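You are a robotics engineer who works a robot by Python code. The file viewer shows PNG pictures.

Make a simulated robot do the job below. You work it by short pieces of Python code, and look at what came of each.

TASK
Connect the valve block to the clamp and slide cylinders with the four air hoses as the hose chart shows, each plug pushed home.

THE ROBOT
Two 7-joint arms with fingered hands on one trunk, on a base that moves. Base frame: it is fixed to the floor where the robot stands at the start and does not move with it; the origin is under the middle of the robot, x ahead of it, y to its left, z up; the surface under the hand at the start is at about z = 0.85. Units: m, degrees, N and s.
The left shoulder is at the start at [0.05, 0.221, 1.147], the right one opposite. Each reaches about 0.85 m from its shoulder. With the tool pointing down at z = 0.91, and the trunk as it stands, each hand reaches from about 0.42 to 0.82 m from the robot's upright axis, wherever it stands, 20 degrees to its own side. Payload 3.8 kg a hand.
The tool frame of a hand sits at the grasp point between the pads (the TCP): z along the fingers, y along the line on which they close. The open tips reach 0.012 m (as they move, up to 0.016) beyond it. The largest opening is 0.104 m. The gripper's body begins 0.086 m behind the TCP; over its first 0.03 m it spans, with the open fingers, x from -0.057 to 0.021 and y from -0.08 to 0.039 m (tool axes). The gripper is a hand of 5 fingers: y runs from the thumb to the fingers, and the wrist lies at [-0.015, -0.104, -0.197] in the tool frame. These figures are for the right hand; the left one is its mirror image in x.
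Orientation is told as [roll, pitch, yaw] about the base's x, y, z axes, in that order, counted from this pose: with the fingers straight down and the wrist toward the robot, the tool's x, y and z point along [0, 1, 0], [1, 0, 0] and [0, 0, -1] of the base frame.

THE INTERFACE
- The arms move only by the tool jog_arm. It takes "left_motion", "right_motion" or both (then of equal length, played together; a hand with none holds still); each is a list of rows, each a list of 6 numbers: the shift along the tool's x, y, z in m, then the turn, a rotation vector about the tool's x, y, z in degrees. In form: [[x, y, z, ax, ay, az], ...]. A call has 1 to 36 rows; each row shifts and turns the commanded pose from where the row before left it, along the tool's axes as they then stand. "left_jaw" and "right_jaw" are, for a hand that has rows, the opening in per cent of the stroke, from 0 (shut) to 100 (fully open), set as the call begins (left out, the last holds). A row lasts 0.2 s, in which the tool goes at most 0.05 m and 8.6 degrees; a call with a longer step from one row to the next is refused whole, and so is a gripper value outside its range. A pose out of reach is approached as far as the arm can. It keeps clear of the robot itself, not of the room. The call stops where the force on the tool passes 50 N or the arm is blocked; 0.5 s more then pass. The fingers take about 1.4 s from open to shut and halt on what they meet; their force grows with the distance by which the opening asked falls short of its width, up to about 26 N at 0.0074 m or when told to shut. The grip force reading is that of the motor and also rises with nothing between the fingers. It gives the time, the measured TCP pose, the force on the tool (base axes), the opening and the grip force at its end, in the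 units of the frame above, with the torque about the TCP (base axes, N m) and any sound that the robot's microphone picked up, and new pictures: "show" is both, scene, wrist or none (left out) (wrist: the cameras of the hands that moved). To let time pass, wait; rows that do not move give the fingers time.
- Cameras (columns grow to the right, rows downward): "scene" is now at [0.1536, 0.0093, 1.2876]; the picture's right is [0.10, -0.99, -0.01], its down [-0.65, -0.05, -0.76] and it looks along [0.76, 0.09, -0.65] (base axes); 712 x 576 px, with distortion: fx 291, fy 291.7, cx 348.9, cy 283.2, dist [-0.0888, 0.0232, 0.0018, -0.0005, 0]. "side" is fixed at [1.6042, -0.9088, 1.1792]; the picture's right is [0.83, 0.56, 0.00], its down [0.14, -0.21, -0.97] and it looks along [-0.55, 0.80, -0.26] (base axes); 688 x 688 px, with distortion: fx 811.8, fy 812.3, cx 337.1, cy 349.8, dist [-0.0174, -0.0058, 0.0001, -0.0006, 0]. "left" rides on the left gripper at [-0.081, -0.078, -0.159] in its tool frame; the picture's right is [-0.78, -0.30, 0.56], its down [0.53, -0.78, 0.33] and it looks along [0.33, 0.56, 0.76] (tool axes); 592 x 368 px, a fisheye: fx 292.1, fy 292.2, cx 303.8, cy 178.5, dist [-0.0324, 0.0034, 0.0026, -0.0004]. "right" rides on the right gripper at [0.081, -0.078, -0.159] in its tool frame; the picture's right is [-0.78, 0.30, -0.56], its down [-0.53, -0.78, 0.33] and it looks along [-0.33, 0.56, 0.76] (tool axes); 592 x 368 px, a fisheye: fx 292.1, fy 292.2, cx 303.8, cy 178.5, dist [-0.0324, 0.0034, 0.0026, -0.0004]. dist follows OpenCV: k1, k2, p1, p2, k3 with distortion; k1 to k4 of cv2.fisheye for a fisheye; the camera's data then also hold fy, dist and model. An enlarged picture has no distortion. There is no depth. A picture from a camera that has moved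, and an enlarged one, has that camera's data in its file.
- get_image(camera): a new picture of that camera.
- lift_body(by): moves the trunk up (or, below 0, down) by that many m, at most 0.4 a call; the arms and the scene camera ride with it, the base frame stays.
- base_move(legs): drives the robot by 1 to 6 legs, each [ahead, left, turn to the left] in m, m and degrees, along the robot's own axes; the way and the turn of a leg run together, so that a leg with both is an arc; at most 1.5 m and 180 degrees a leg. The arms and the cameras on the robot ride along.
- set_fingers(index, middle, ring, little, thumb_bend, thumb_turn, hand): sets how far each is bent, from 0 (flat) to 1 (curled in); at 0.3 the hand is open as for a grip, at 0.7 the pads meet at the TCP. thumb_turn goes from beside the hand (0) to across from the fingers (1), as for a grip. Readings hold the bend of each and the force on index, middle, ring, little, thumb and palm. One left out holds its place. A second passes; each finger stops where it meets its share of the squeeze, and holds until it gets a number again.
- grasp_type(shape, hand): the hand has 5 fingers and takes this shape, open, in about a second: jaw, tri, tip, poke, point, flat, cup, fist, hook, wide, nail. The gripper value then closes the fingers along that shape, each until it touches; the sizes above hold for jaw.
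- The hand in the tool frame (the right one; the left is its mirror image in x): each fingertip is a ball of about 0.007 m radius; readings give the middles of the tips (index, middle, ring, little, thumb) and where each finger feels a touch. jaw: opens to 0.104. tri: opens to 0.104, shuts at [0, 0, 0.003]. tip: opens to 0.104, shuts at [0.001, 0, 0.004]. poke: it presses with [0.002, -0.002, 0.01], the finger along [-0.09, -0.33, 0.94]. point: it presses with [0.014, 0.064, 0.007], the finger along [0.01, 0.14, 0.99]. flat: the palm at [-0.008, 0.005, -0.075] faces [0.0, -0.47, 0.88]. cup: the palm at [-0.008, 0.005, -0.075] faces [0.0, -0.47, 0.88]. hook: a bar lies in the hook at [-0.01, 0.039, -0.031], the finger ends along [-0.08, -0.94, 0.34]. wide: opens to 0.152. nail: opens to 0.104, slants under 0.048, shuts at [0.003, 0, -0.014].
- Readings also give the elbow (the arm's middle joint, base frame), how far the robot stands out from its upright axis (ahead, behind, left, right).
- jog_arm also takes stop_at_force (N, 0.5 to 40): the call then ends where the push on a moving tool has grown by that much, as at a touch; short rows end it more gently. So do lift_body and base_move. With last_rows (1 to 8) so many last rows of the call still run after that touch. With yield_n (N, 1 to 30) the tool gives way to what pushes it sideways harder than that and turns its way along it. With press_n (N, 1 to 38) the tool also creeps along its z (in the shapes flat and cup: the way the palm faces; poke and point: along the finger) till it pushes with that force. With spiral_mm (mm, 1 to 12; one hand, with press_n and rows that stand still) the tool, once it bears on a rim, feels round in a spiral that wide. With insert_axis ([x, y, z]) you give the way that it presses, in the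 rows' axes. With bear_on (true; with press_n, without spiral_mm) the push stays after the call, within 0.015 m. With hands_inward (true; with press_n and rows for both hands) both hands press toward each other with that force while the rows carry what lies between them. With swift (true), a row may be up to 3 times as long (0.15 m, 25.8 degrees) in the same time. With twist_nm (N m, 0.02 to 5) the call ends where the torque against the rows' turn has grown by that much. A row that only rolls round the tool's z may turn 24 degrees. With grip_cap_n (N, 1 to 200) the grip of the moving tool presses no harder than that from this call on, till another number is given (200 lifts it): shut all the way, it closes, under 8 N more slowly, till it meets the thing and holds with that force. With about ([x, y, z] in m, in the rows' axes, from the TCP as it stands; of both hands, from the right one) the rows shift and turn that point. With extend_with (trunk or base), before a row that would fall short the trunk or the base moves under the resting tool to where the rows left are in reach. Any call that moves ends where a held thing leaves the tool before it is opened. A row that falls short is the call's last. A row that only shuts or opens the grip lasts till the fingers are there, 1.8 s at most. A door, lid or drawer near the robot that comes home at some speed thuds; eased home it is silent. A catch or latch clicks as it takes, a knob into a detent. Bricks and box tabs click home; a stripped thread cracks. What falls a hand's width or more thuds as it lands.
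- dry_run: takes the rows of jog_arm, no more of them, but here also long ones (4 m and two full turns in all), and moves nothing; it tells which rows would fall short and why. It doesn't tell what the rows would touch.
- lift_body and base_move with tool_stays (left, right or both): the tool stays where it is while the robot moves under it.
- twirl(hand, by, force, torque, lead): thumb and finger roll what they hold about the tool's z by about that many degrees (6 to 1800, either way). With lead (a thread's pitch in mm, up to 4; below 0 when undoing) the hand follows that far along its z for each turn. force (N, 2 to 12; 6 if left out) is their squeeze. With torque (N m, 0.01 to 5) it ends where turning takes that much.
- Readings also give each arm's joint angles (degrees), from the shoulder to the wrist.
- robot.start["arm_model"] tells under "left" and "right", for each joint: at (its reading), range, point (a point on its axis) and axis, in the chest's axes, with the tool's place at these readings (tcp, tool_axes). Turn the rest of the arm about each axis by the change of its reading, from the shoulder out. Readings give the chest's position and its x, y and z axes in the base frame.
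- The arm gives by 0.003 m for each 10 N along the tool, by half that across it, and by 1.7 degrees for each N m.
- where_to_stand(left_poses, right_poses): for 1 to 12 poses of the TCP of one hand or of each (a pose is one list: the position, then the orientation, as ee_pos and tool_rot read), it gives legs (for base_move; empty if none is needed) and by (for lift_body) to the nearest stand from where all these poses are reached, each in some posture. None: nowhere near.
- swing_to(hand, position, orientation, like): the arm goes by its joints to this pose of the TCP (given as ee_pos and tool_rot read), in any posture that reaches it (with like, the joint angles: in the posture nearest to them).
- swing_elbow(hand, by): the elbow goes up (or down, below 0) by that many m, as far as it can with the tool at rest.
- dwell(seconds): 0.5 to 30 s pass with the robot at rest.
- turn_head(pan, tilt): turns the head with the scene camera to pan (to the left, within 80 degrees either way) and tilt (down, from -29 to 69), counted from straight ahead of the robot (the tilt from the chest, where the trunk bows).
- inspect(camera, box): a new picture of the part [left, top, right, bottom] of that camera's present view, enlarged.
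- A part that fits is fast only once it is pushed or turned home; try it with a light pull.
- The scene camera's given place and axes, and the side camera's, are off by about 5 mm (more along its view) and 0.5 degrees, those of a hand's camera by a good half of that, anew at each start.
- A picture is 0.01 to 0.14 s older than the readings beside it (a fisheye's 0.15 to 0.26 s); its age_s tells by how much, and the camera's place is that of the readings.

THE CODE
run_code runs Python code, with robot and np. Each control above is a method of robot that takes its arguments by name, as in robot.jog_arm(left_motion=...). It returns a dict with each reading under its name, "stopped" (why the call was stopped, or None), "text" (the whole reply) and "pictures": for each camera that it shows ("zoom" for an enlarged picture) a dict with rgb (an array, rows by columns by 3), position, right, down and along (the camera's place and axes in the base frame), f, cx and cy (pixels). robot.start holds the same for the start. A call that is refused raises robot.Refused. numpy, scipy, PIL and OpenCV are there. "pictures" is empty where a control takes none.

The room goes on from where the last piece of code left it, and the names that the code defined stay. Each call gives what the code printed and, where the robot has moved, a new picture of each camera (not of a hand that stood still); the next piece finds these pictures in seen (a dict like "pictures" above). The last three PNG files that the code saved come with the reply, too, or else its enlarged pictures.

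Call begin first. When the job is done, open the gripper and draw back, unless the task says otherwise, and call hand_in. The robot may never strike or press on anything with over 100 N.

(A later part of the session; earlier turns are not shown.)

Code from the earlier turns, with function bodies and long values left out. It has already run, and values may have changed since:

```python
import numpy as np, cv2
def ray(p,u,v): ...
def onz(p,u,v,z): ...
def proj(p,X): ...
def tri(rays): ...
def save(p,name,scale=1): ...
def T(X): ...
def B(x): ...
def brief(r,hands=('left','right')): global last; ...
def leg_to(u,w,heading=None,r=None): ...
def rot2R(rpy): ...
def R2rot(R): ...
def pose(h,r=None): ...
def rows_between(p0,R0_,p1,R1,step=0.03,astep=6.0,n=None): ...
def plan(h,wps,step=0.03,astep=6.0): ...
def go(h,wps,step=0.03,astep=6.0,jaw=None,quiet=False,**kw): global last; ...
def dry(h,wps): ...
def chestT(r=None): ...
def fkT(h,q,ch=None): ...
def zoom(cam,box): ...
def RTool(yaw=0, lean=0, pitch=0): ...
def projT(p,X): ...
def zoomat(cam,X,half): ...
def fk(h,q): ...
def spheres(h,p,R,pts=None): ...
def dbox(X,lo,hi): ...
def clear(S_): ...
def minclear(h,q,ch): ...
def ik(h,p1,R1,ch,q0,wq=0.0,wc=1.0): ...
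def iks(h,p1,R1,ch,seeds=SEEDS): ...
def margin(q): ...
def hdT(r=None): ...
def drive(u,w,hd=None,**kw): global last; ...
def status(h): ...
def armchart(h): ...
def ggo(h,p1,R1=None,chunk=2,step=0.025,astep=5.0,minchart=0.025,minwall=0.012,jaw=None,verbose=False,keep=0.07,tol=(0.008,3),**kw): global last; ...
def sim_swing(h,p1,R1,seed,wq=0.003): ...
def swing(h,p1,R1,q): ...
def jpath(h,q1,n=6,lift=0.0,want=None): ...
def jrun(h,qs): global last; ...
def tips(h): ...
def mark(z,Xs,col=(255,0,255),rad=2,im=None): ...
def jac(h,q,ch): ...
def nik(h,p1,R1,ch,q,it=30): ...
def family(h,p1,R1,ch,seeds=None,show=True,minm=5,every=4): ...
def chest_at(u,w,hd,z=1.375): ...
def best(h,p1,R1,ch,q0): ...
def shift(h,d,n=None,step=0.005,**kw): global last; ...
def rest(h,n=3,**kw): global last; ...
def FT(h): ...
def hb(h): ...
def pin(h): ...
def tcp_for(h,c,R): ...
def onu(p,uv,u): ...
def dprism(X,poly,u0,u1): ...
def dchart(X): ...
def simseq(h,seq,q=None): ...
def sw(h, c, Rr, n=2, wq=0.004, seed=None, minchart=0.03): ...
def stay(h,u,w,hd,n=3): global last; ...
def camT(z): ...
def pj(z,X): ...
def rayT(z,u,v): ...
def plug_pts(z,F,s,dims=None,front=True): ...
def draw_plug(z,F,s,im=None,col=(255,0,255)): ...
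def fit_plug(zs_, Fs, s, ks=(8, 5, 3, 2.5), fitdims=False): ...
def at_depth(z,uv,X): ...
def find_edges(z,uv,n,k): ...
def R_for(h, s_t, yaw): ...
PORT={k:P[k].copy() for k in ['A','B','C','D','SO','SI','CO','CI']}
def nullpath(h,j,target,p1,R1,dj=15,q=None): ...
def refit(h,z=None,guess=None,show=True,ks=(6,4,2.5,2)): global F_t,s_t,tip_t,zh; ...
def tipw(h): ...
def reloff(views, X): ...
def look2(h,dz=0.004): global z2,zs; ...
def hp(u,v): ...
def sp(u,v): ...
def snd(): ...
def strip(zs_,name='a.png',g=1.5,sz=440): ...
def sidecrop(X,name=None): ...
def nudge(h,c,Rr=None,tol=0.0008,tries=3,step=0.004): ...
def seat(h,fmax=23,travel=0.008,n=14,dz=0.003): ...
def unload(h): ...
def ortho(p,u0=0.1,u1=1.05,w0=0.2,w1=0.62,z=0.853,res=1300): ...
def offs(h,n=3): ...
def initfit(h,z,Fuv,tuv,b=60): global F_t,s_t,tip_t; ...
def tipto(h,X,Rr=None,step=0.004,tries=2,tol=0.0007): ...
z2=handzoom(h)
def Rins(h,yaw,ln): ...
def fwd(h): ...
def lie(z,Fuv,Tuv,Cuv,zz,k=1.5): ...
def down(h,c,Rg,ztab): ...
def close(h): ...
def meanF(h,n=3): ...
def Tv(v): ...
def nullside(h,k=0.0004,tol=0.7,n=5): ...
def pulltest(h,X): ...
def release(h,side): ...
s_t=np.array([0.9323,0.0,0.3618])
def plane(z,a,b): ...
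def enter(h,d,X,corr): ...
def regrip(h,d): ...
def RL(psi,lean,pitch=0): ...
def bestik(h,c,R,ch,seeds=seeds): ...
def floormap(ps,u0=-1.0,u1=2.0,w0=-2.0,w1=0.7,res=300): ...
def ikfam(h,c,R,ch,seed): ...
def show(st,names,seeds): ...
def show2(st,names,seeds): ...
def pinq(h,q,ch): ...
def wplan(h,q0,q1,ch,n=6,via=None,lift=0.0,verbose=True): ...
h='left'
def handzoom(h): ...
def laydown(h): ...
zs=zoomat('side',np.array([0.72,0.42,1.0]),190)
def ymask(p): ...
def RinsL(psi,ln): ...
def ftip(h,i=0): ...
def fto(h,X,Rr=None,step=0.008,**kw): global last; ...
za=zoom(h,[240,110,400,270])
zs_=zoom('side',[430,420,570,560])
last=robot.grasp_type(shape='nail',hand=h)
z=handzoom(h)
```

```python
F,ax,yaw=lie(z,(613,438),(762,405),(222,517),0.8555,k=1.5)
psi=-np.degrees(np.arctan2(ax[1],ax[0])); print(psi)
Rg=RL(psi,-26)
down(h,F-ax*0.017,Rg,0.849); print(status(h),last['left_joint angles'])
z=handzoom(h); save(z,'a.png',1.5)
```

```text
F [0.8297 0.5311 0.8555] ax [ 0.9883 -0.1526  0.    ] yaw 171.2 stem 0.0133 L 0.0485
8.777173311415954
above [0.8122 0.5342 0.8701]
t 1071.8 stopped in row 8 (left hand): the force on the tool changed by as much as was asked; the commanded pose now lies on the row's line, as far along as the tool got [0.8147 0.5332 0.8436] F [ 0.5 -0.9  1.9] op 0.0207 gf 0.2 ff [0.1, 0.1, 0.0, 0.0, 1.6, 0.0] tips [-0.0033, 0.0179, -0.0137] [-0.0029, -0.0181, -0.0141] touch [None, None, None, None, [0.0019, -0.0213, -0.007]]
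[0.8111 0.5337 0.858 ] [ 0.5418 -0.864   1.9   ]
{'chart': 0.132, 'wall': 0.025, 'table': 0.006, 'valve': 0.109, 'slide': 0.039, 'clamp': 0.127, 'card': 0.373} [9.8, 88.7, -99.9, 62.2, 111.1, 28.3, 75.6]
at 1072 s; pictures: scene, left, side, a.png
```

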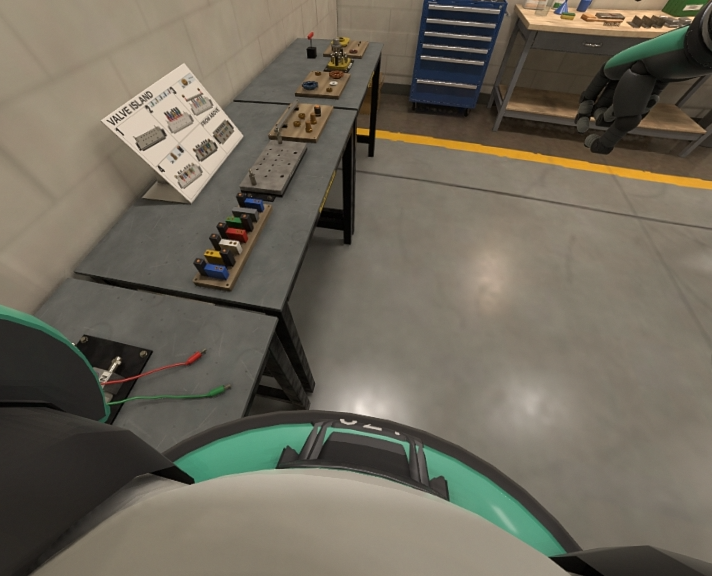

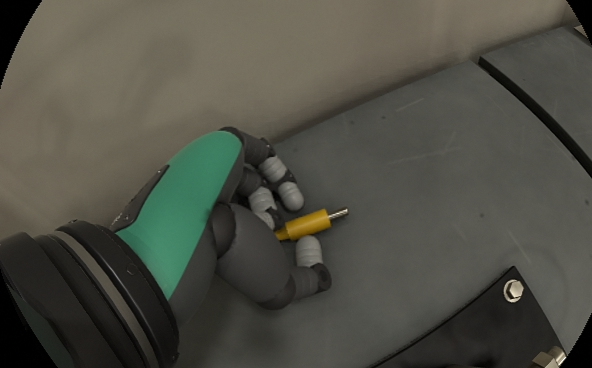

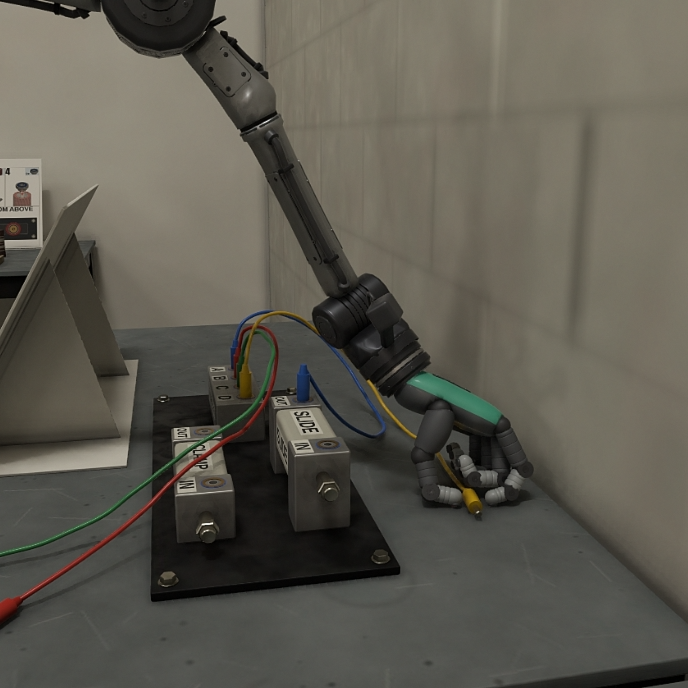

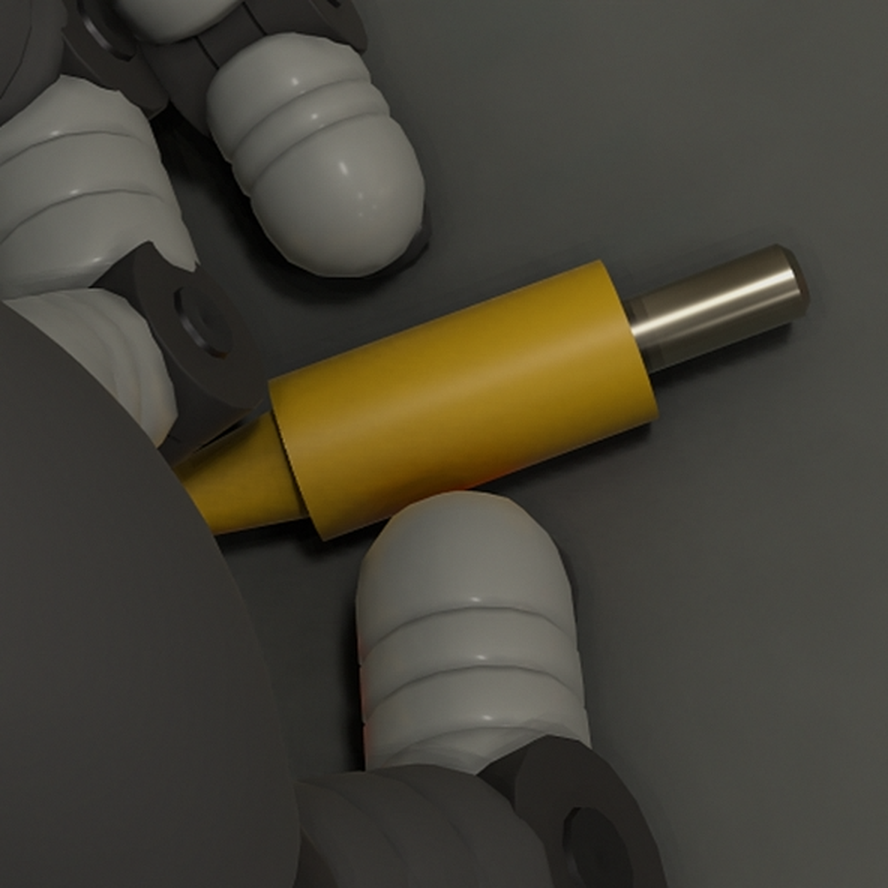

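```python
close(h)
shift(h,np.array([0,0,0.015]),n=5); hb(h)
def firm(h,target=6.5):
    for cap in (12,14,16,18,21):
        if min(last[h+'_finger forces'][0],last[h+'_finger forces'][4])>target: break
        rest(h,4,**{h+'_jaw':0},grip_cap_n=cap); print(cap,end=' '); hb(h)
firm(h)
z=handzoom(h); save(z,'a.png',1.5)
```

```text
t 1074.8 None [0.8156 0.5334 0.8443] F [-0.2 -0.2  2.8] op 0.0079 gf 10.7 ff [9.4, 0.0, 0.0, 0.0, 9.8, 0.1] tips [-0.0045, 0.009, -0.0149] [-0.0032, -0.0134, -0.0161] touch [[-0.0023, 0.0049, -0.0125], None, None, None, [-0.0024, -0.0086, -0.0138]]
[0.812  0.5339 0.8587]
t 1076.2 None [0.8173 0.5323 0.8559] F [-0.6 -0.5 -0.3] op 0.0068 gf 4.7 ff [4.3, 0.0, 0.0, 0.1, 4.2, 0.1] tips [-0.0031, 0.0102, -0.0136] [-0.003, -0.0129, -0.0149] touch [[-0.0023, 0.0045, -0.0131], None, None, None, [-0.0024, -0.0069, -0.0144]]
12 t 1077.1 None [0.8173 0.5327 0.8561] F [ 0.1 -0.1 -1.2] op 0.0068 gf 6.0 ff [3.8, 0.0, 0.0, 0.0, 3.9, 0.1] tips [-0.0039, 0.01, -0.013] [-0.003, -0.0129, -0.0149] touch [[-0.0028, 0.0045, -0.0135], None, None, None, [-0.0032, -0.0076, -0.0132]]
14 t 1078.0 None [0.8173 0.5327 0.856 ] F [-0.6 -0.3  0.2] op 0.0066 gf 5.8 ff [6.0, 0.0, 0.0, 0.0, 5.9, 0.0] tips [-0.0041, 0.0079, -0.0128] [-0.003, -0.0129, -0.0149] touch [[-0.0028, 0.0053, -0.0135], None, None, None, [-0.0026, -0.008, -0.0138]]
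16 t 1078.9 None [0.8173 0.5327 0.856 ] F [0.7 0.6 0.2] op 0.0061 gf 7.5 ff [6.4, 0.0, 0.0, 0.0, 6.5, 0.0] tips [-0.0041, 0.0079, -0.0128] [-0.003, -0.0129, -0.0149] touch [[-0.0029, 0.0044, -0.0122], None, None, None, [-0.0029, -0.0091, -0.0142]]
18 t 1079.8 None [0.8173 0.5327 0.856 ] F [-1.3  0.   0.3] op 0.0056 gf 8.5 ff [7.3, 0.0, 0.0, 0.0, 7.3, 0.1] tips [-0.0035, 0.0096, -0.0127] [-0.003, -0.0129, -0.0149] touch [[-0.0031, 0.0049, -0.0126], None, None, None, [-0.003, -0.008, -0.0146]]
at 1080 s; pictures: scene, left, side, a.png
```

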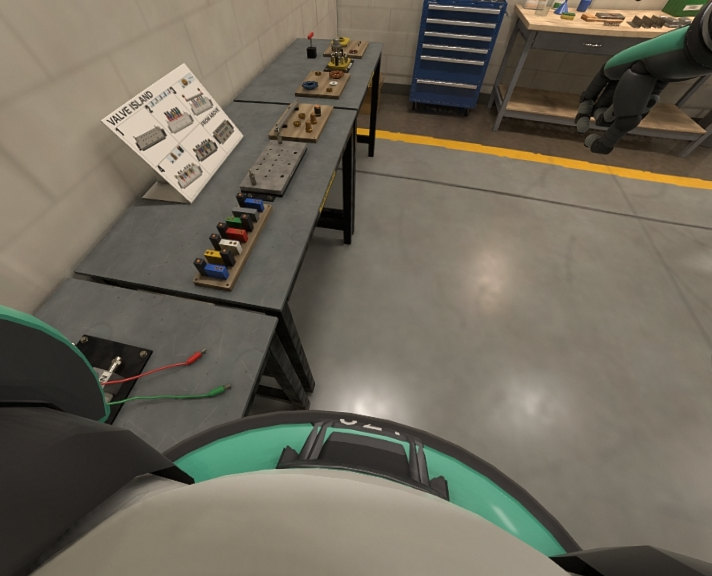

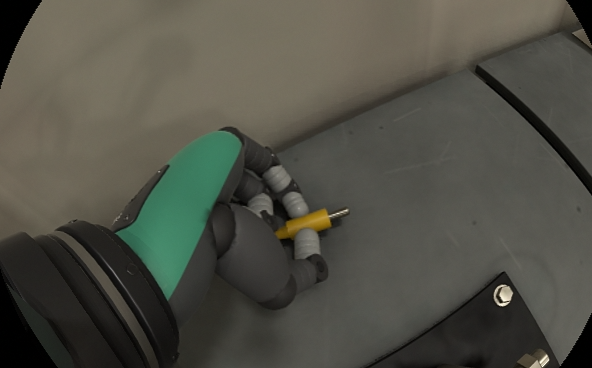

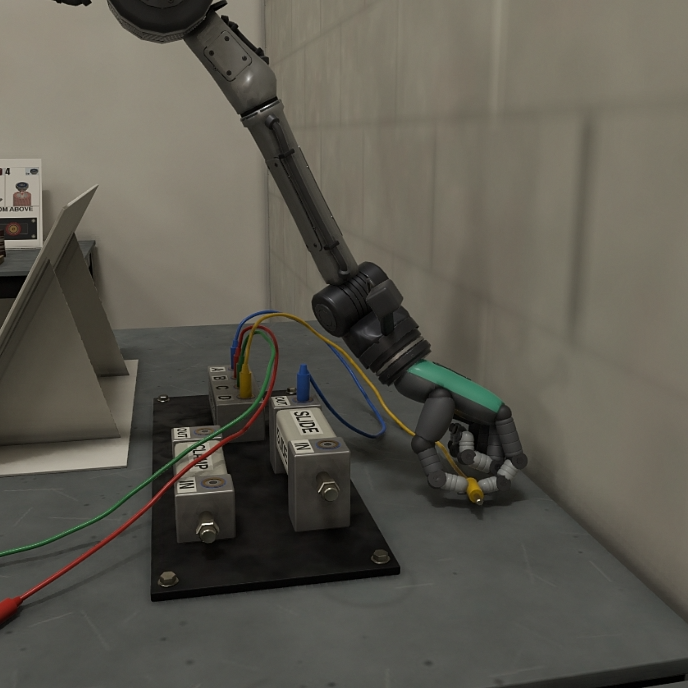

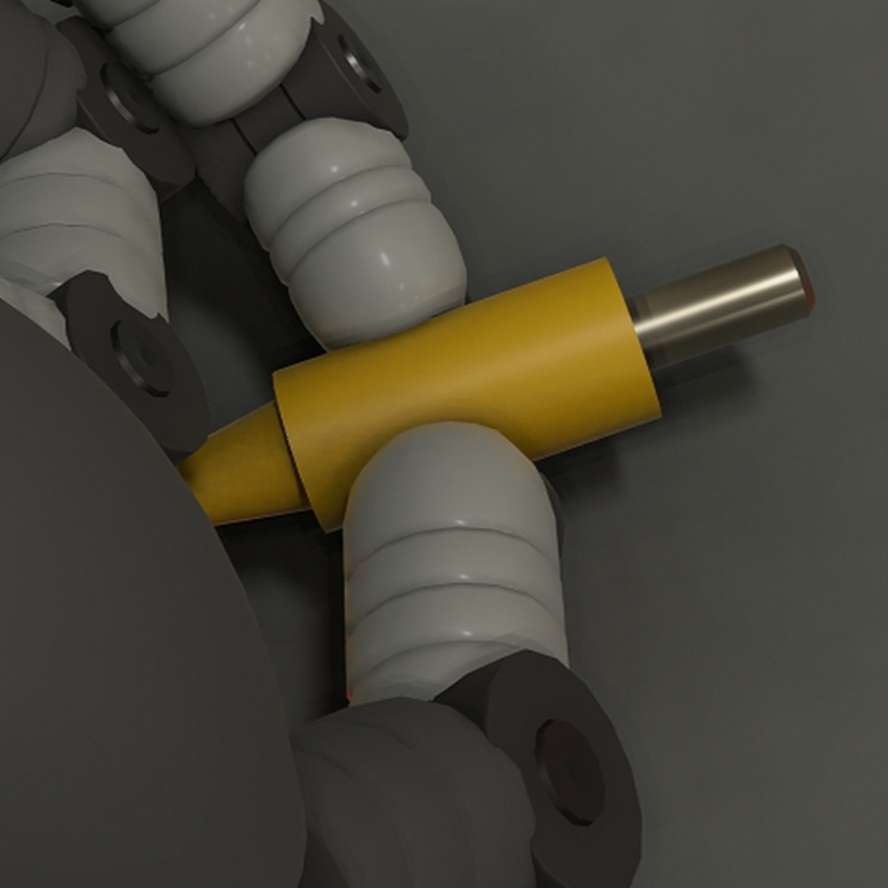

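```python
im=initfit(h,z,(635/1.5,336/1.5),(803/1.5,280/1.5),b=64); save(im,'a.png',1.5)
sw(h,(0.815,0.52,0.93),RL(9,-26),n=1)
sw(h,(0.83,0.49,1.0),RL(12,-26),n=1); hb(h)
ch=chestT(); q0=np.array(last['left_joint angles'],float); print(q0)
X=PORT['SI']
for psi in (25,35,45,55):
    print(psi,ikfam(h,X+[0,0,0.02],RinsL(psi,68),ch,[39,96,-103,113,7,-88,82]))
q1=ikfam(h,(0.83,0.41,1.02),RinsL(40,66),ch,[39,106,-100,120,12,-88,82]); print(q1)
qs=wplan(h,q0,q1[0],ch,n=8,lift=0.01)
```

```text
s_t [-0.9056 -0.0191  0.4238] b 64.9 lat -1.1 F_t [-0.0188 -0.0008 -0.0034] s [ 0.9853 -0.1702  0.0125] tilt 90.7 res 0.12
  t 1080.9 None [10.6, 104.4, -96.8, 80.1, 113.1, 26.6, 69.1] dq 0 0.164 0.039
t 1080.9 stopped None
  left T [0.8191 0.5188 0.9156] rot [-25.8, -0.1, 37.8] F [-0.2, 0.4, -0.1] op 0.0058 gf 8.1 q [10.6, 104.4, -96.8, 80.1, 113.1, 26.6, 69.1] elbT [0.6918 0.2713 1.3722]
  base T [ 0.6931 -0.242 ] -43.1 chest [ 0.6672 -0.2405  1.3302] trunk [-0.402, 0.055]
  t 1082.0 None [10.5, 118.9, -92.9, 95.6, 113.1, 24.5, 64.7] dq 2 0.179 0.067
t 1082.0 stopped None
  left T [0.8337 0.4898 0.9862] rot [-25.8, -0.2, 34.9] F [0.3, 0.3, 0.2] op 0.006 gf 8.4 q [10.5, 118.9, -92.9, 95.6, 113.1, 24.5, 64.7] elbT [0.6823 0.2502 1.4451]
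  base T [ 0.6931 -0.242 ] -43.1 chest [ 0.6672 -0.2405  1.3302] trunk [-0.402, 0.055]
t 1082.0 None [0.8337 0.4898 0.9862] F [0.  0.4 0.2] op 0.006 gf 8.4 ff [12.5, 0.1, 0.0, 0.0, 12.5, 0.0] tips [-0.005, 0.009, -0.0133] [-0.003, -0.0129, -0.0149] touch [[-0.0041, 0.0055, -0.0125], None, None, None, [-0.0044, -0.0077, -0.0136]]
[ 10.5 118.9 -92.9  95.6 113.1  24.5  64.7]
25 (array([  54.8296,   85.5699, -108.7859,   98.185 ,   32.0816, -100.8026,
         79.364 ]), {'chart': 0.141, 'wall': 0.183, 'table': 0.051, 'valve': 0.194, 'slide': 0.009, 'clamp': 0.049, 'card': 0.232})
35 (array([  44.2788,   88.6353, -101.2975,  104.1044,   22.0807,  -98.2094,
         78.9534]), {'chart': 0.13, 'wall': 0.189, 'table': 0.051, 'valve': 0.188, 'slide': 0.009, 'clamp': 0.041, 'card': 0.265})
45 (array([  39.7088,   91.4764, -100.9315,  108.8592,   12.1445,  -94.8349,
         79.4069]), {'chart': 0.114, 'wall': 0.194, 'table': 0.051, 'valve': 0.181, 'slide': 0.009, 'clamp': 0.04, 'card': 0.294})
55 (array([  37.7994,   94.2076, -103.7401,  112.3102,    1.5299,  -91.0805,
         80.3965]), {'chart': 0.094, 'wall': 0.198, 'table': 0.051, 'valve': 0.175, 'slide': 0.009, 'clamp': 0.046, 'card': 0.3})
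(array([ 33.7357, 103.8922, -85.0009, 117.0665,  19.9773, -94.0405,
        72.5374]), {'chart': 0.146, 'wall': 0.176, 'table': 0.134, 'valve': 0.22, 'slide': 0.087, 'clamp': 0.095, 'card': 0.276})
    [ 15. 123. -90.  97. 101.  10.  66.] [0.831 0.481 1.006] z [ 0.24 -0.14 -0.96] y [ 0.29  0.95 -0.07] {'chart': 0.198, 'wall': 0.071, 'slide': 0.098, 'valve': 0.228, 'table': 0.159}
    [ 19. 125. -87.  99.  90.  -5.  67.] [0.831 0.47  1.012] z [ 0.05 -0.15 -0.99] y [ 0.36  0.93 -0.12] {'chart': 0.21, 'wall': 0.077, 'slide': 0.104, 'valve': 0.231, 'table': 0.17}
    [ 23. 125. -83. 102.  78. -20.  68.] [0.83  0.46  1.016] z [-0.15 -0.1  -0.98] y [ 0.41  0.9  -0.16] {'chart': 0.216, 'wall': 0.087, 'slide': 0.108, 'valve': 0.233, 'table': 0.174}
    [ 27. 124. -80. 105.  67. -35.  69.] [0.83 0.45 1.02] z [-0.33 -0.01 -0.94] y [ 0.46  0.87 -0.17] {'chart': 0.214, 'wall': 0.102, 'slide': 0.11, 'valve': 0.234, 'table': 0.174}
    [ 30. 121. -79. 110.  55. -50.  70.] [0.83  0.44  1.022] z [-0.49  0.13 -0.86] y [ 0.5   0.85 -0.16] {'chart': 0.204, 'wall': 0.117, 'slide': 0.108, 'valve': 0.233, 'table': 0.173}
    [ 33. 117. -79. 114.  43. -64.  71.] [0.83  0.43  1.022] z [-0.6   0.29 -0.75] y [ 0.55  0.83 -0.12] {'chart': 0.189, 'wall': 0.134, 'slide': 0.1, 'valve': 0.231, 'table': 0.17}
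    [ 34. 111. -81. 117.  32. -79.  72.] [0.83  0.42  1.022] z [-0.67  0.45 -0.59] y [ 0.59  0.8  -0.06] {'chart': 0.169, 'wall': 0.154, 'slide': 0.093, 'valve': 0.226, 'table': 0.166}
    [ 34. 104. -85. 117.  20. -94.  73.] [0.83 0.41 1.02] z [-0.69  0.59 -0.41] y [0.64 0.77 0.02] {'chart': 0.146, 'wall': 0.176, 'slide': 0.087, 'valve': 0.22, 'table': 0.134}
at 1082 s; pictures: scene, left, side, a.png
```

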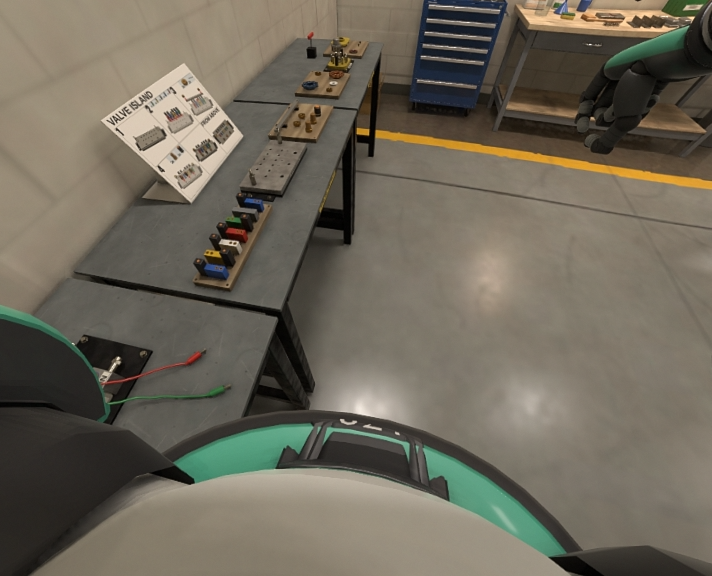

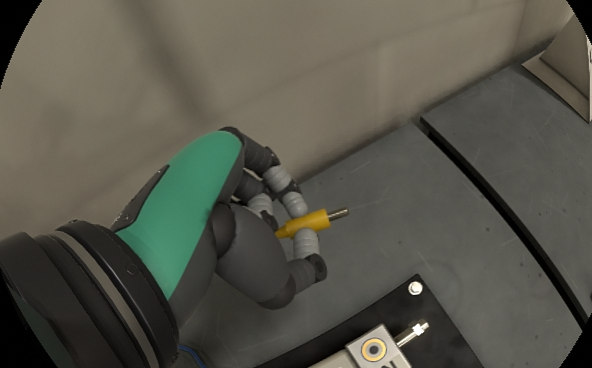

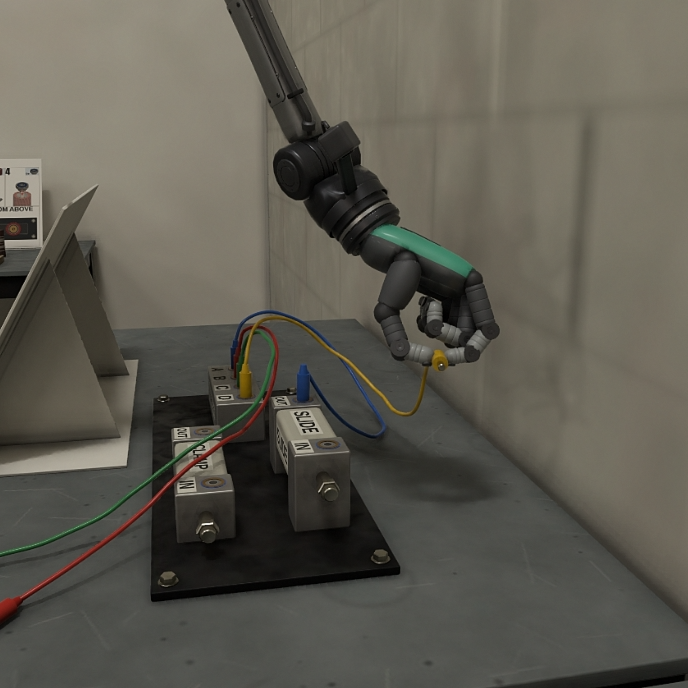

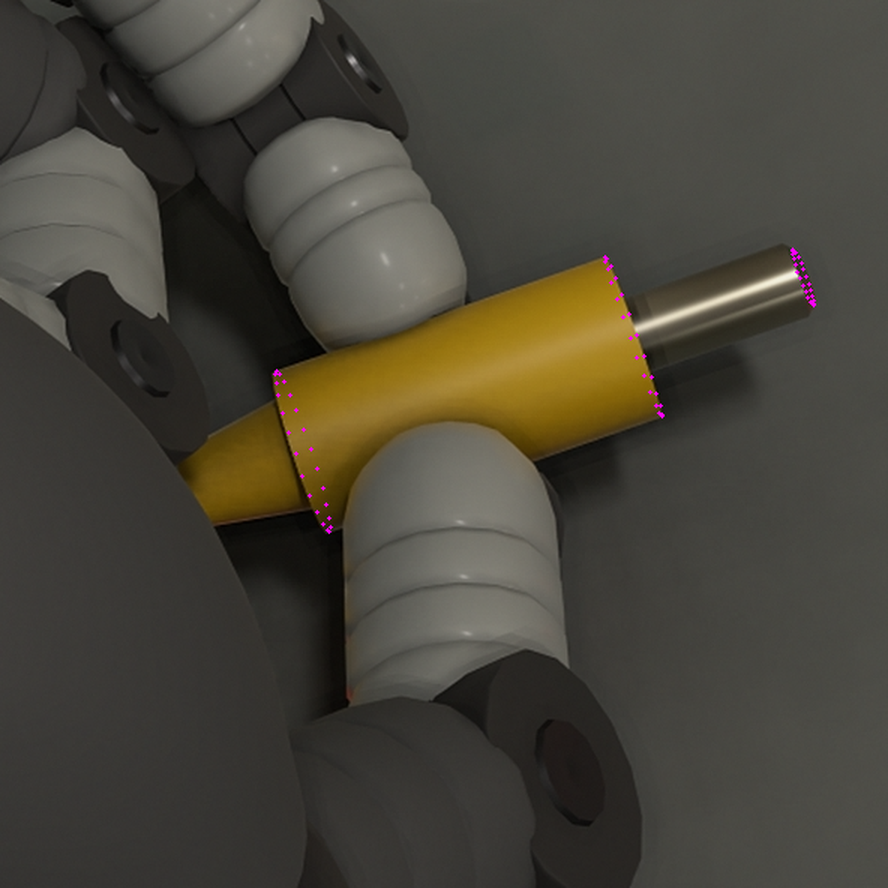

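```python
jrun(h,qs); hb(h); z=handzoom(h); save(z,'a.png',1.5)
```

```text
t 1084.1 None [13.1, 122.3, -89.4, 96.8, 103.6, 10.2, 64.6] dq 2 0.198 0.07
  t 1085.1 None [18.7, 124.4, -86.4, 98.6, 90.7, -4.9, 66.0] dq 1 0.211 0.077
  t 1086.1 None [23.2, 124.8, -82.9, 101.5, 78.3, -20.2, 67.4] dq 0 0.217 0.087
  t 1087.0 None [25.4, 124.1, -79.4, 105.4, 67.1, -34.1, 69.1] dq 2 0.216 0.102
  t 1087.9 None [28.3, 121.6, -77.8, 110.0, 54.8, -48.7, 70.7] dq 2 0.205 0.117
  t 1089.0 None [30.9, 117.5, -77.9, 114.2, 43.5, -64.0, 71.2] dq 2 0.19 0.134
  t 1090.0 None [31.6, 111.7, -79.5, 116.8, 32.2, -78.7, 72.0] dq 2 0.17 0.154
  t 1091.0 None [31.4, 103.5, -83.1, 116.7, 20.3, -93.8, 73.2] dq 2 0.149 0.176
t 1091.0 stopped None
  left T [0.8189 0.4195 1.0161] rot [66.0, -1.1, 6.6] F [-0.2, -0.3, -0.3] op 0.0064 gf 7.9 q [31.4, 103.5, -83.1, 116.7, 20.3, -93.8, 73.2] elbT [0.6843 0.267  1.3671]
  base T [ 0.6931 -0.242 ] -43.1 chest [ 0.6666 -0.2411  1.3351] trunk [-0.402, 0.055]
t 1091.0 None [0.8189 0.4195 1.0161] F [ 0.1 -0.4 -0.3] op 0.0064 gf 7.9 ff [7.8, 0.0, 0.0, 0.0, 7.7, 0.0] tips [-0.0034, 0.0083, -0.0145] [-0.002, -0.0131, -0.0145] touch [[-0.003, 0.004, -0.013], None, None, None, [-0.003, -0.0082, -0.0141]]
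at 1091 s; pictures: scene, left, side, a.png
```

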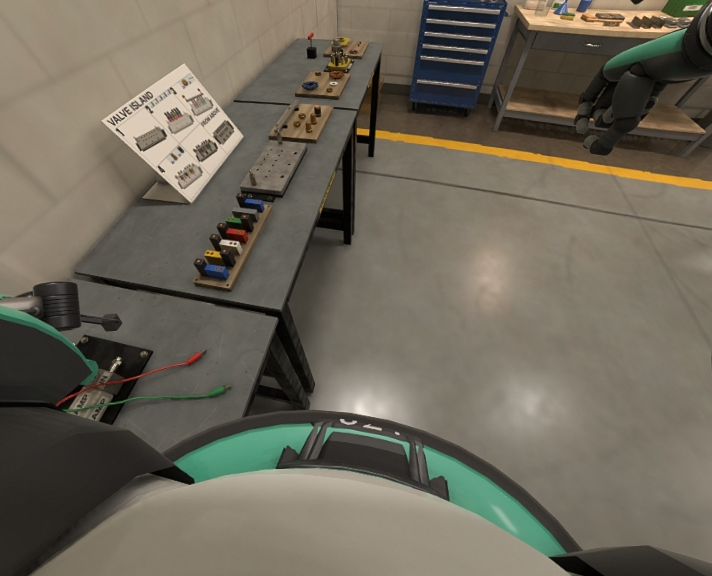

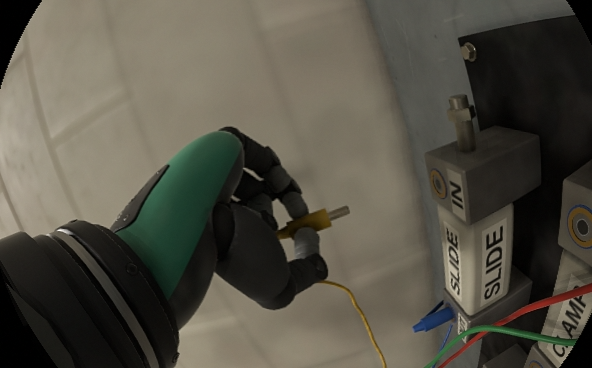

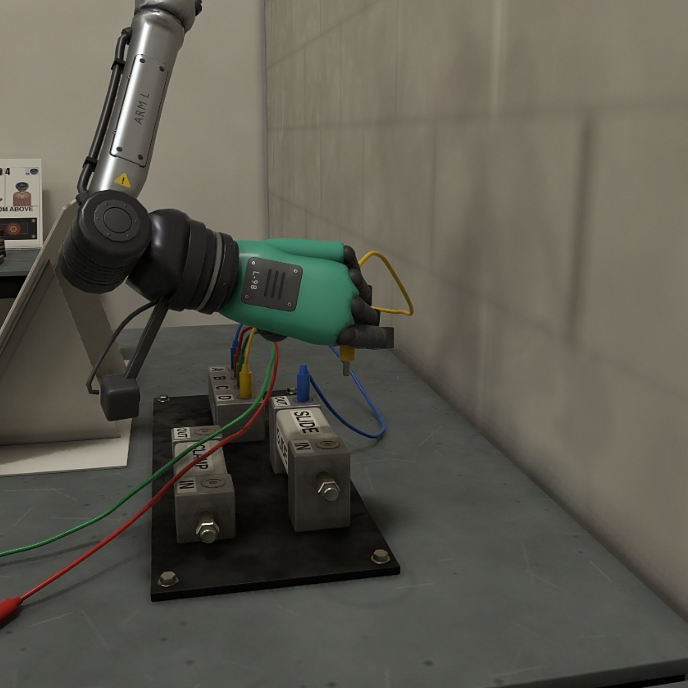

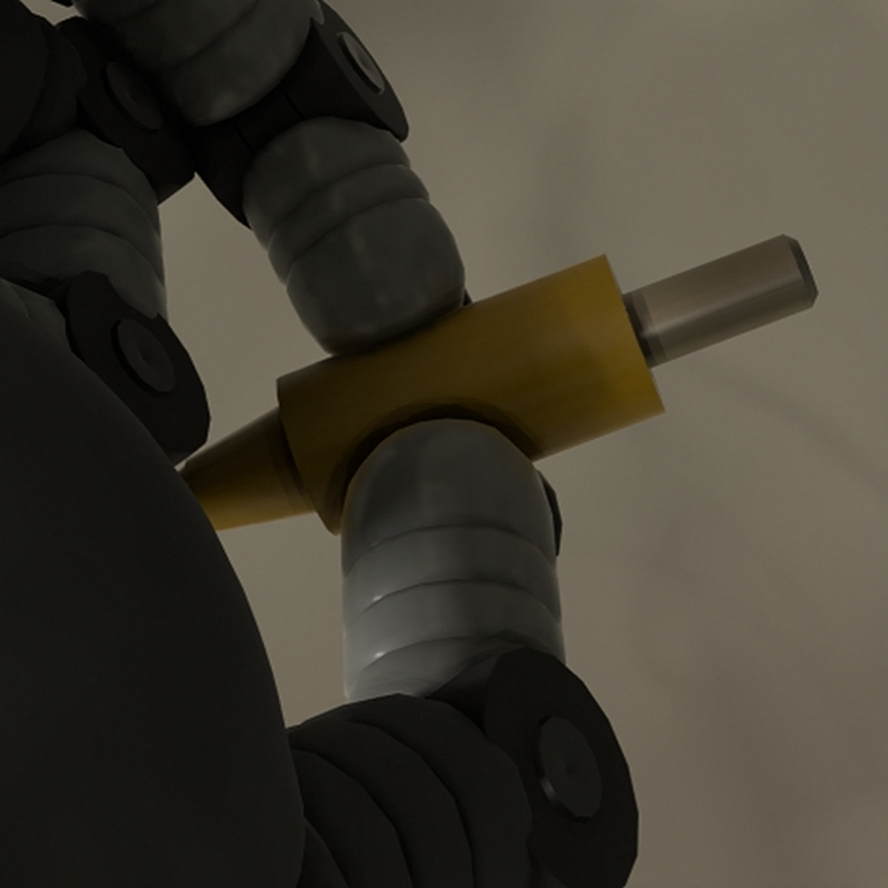

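```python
im=refit(h,z,guess=((636/1.5,333/1.5),(806/1.5,269/1.5)),ks=(4,3,2.5,2)); save(im,'a.png',1.5)
Rr=RinsL(40,np.degrees(np.arctan2(abs(s_t[0]),s_t[2])))
tipto(h,X+[0.001,-0.002,0.004+0.012],Rr,step=0.01); hb(h)
look2(h,dz=0.005)
```

```text
s_t [-0.9275 -0.0158  0.3736] b 68.1 lat -0.9 F_t [-0.019   0.0005 -0.004 ] s [ 0.0297 -0.0205 -0.9993] tilt 2.1 res 0.31
  tip err [-1.9  0.6  0.8] [28.6, 93.9, -85.1, 111.4, 18.1, -98.1, 77.1] {'chart': 0.131, 'wall': 0.197, 'table': 0.08, 'valve': 0.195, 'slide': 0.038, 'clamp': 0.059, 'card': 0.282}
t 1094.4 None [0.8166 0.3994 0.9696] F [-0.8  0.4  0.1] op 0.0064 gf 7.9 ff [7.0, 0.1, 0.1, 0.0, 7.0, 0.1] tips [-0.0034, 0.0083, -0.0145] [-0.002, -0.0131, -0.0145] touch [[-0.0031, 0.004, -0.0135], None, None, None, [-0.0036, -0.0082, -0.0141]]
at 1094 s; pictures: scene, left, side, a.png, b.png, c.png
```

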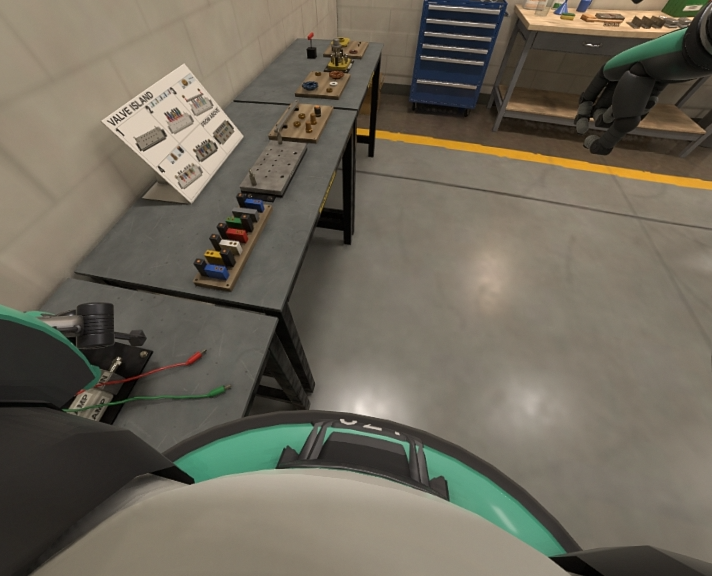

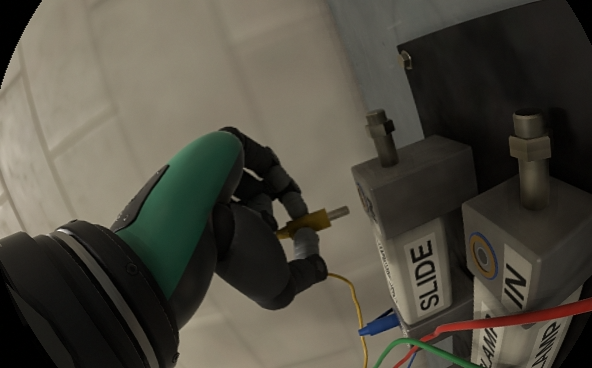

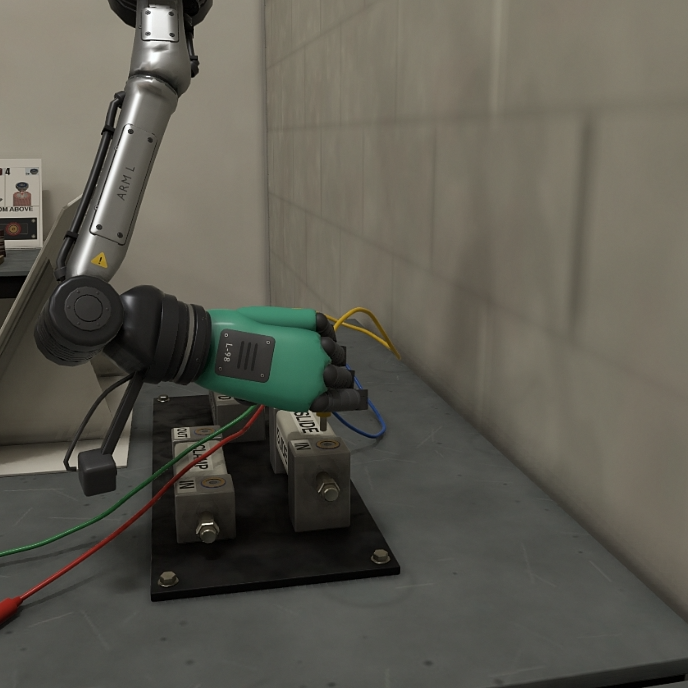

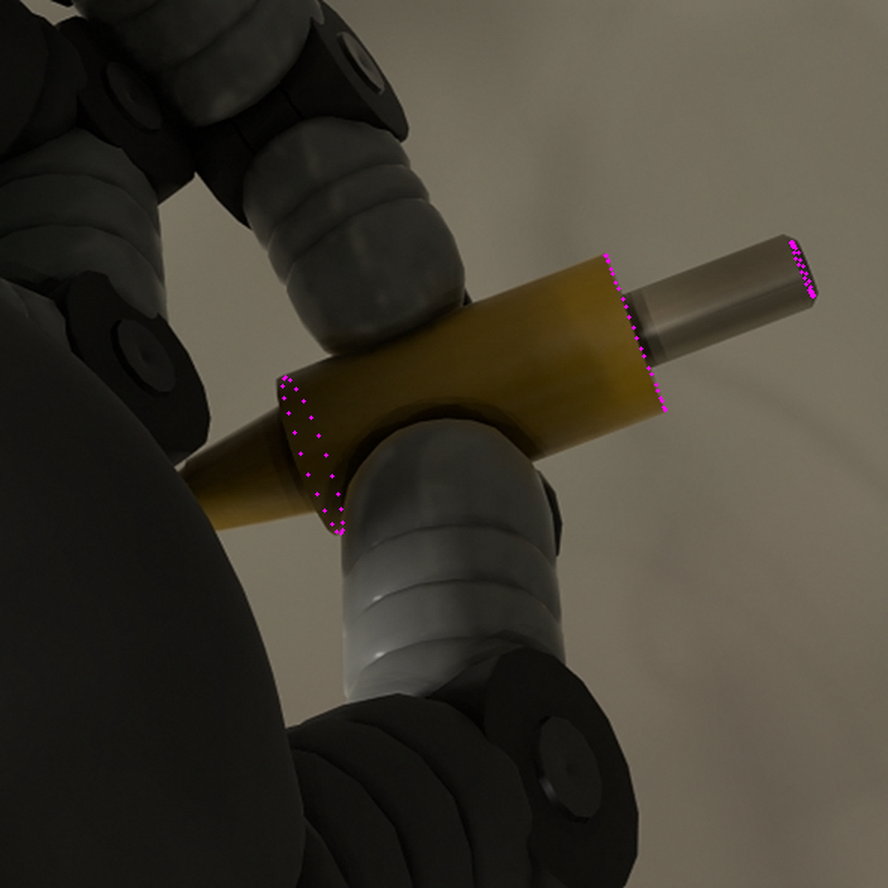

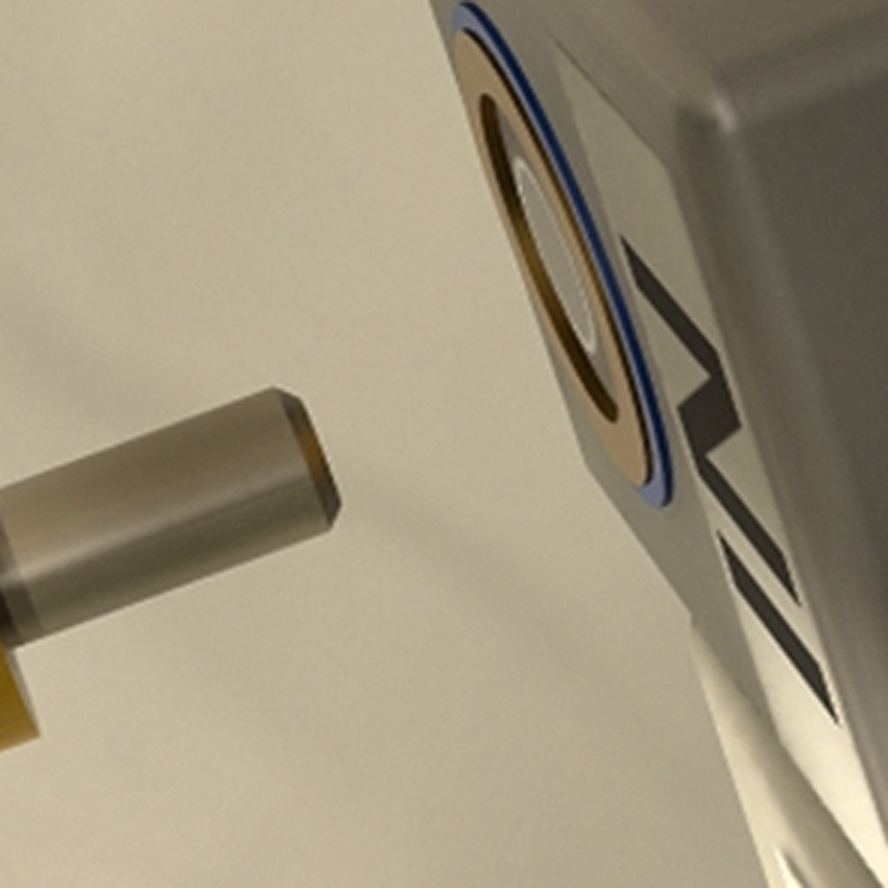

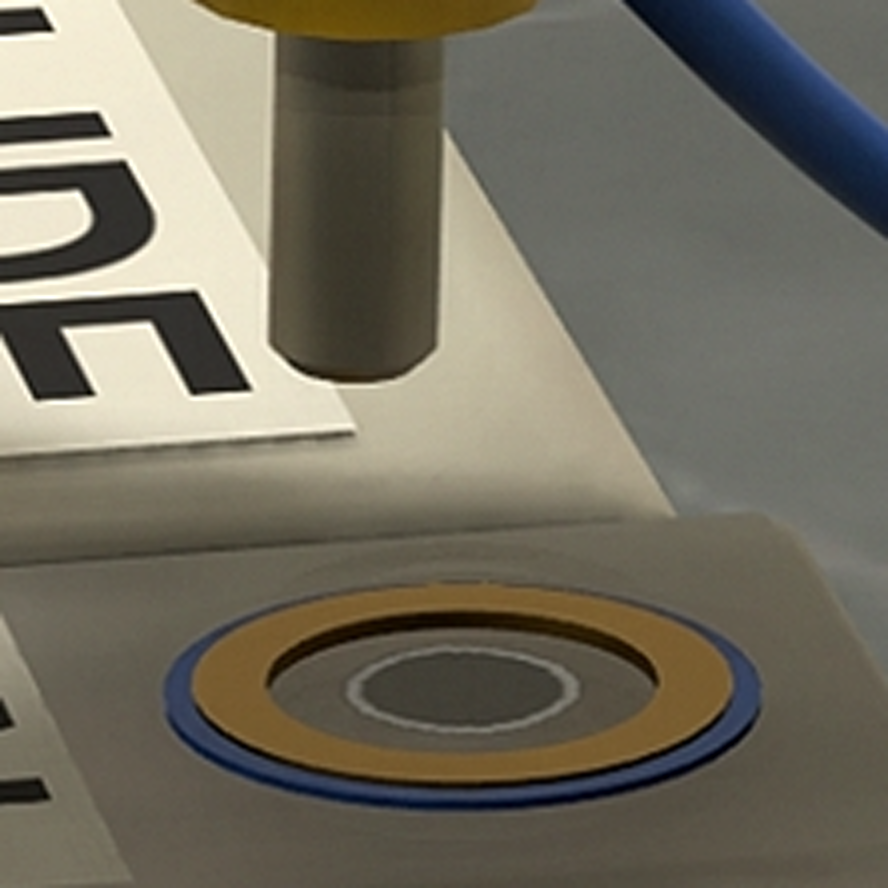

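```python
d,res=reloff([(z2,hp(319,454),hp(557,256)),(zs,sp(353,360),sp(463,689))],X); print(d*1000,res*1000)
shift(h,np.array([-d[0],-d[1],-d[2]+0.0035]),n=4); rest(h,2); print(tipw(h)); look2(h,dz=0.001)
```

```text
[-2.6958 -3.3356 11.4536] 0.19021954470541158
[0.8294 0.3953 0.9324]
at 1096 s; pictures: scene, left, side, b.png, c.png
```

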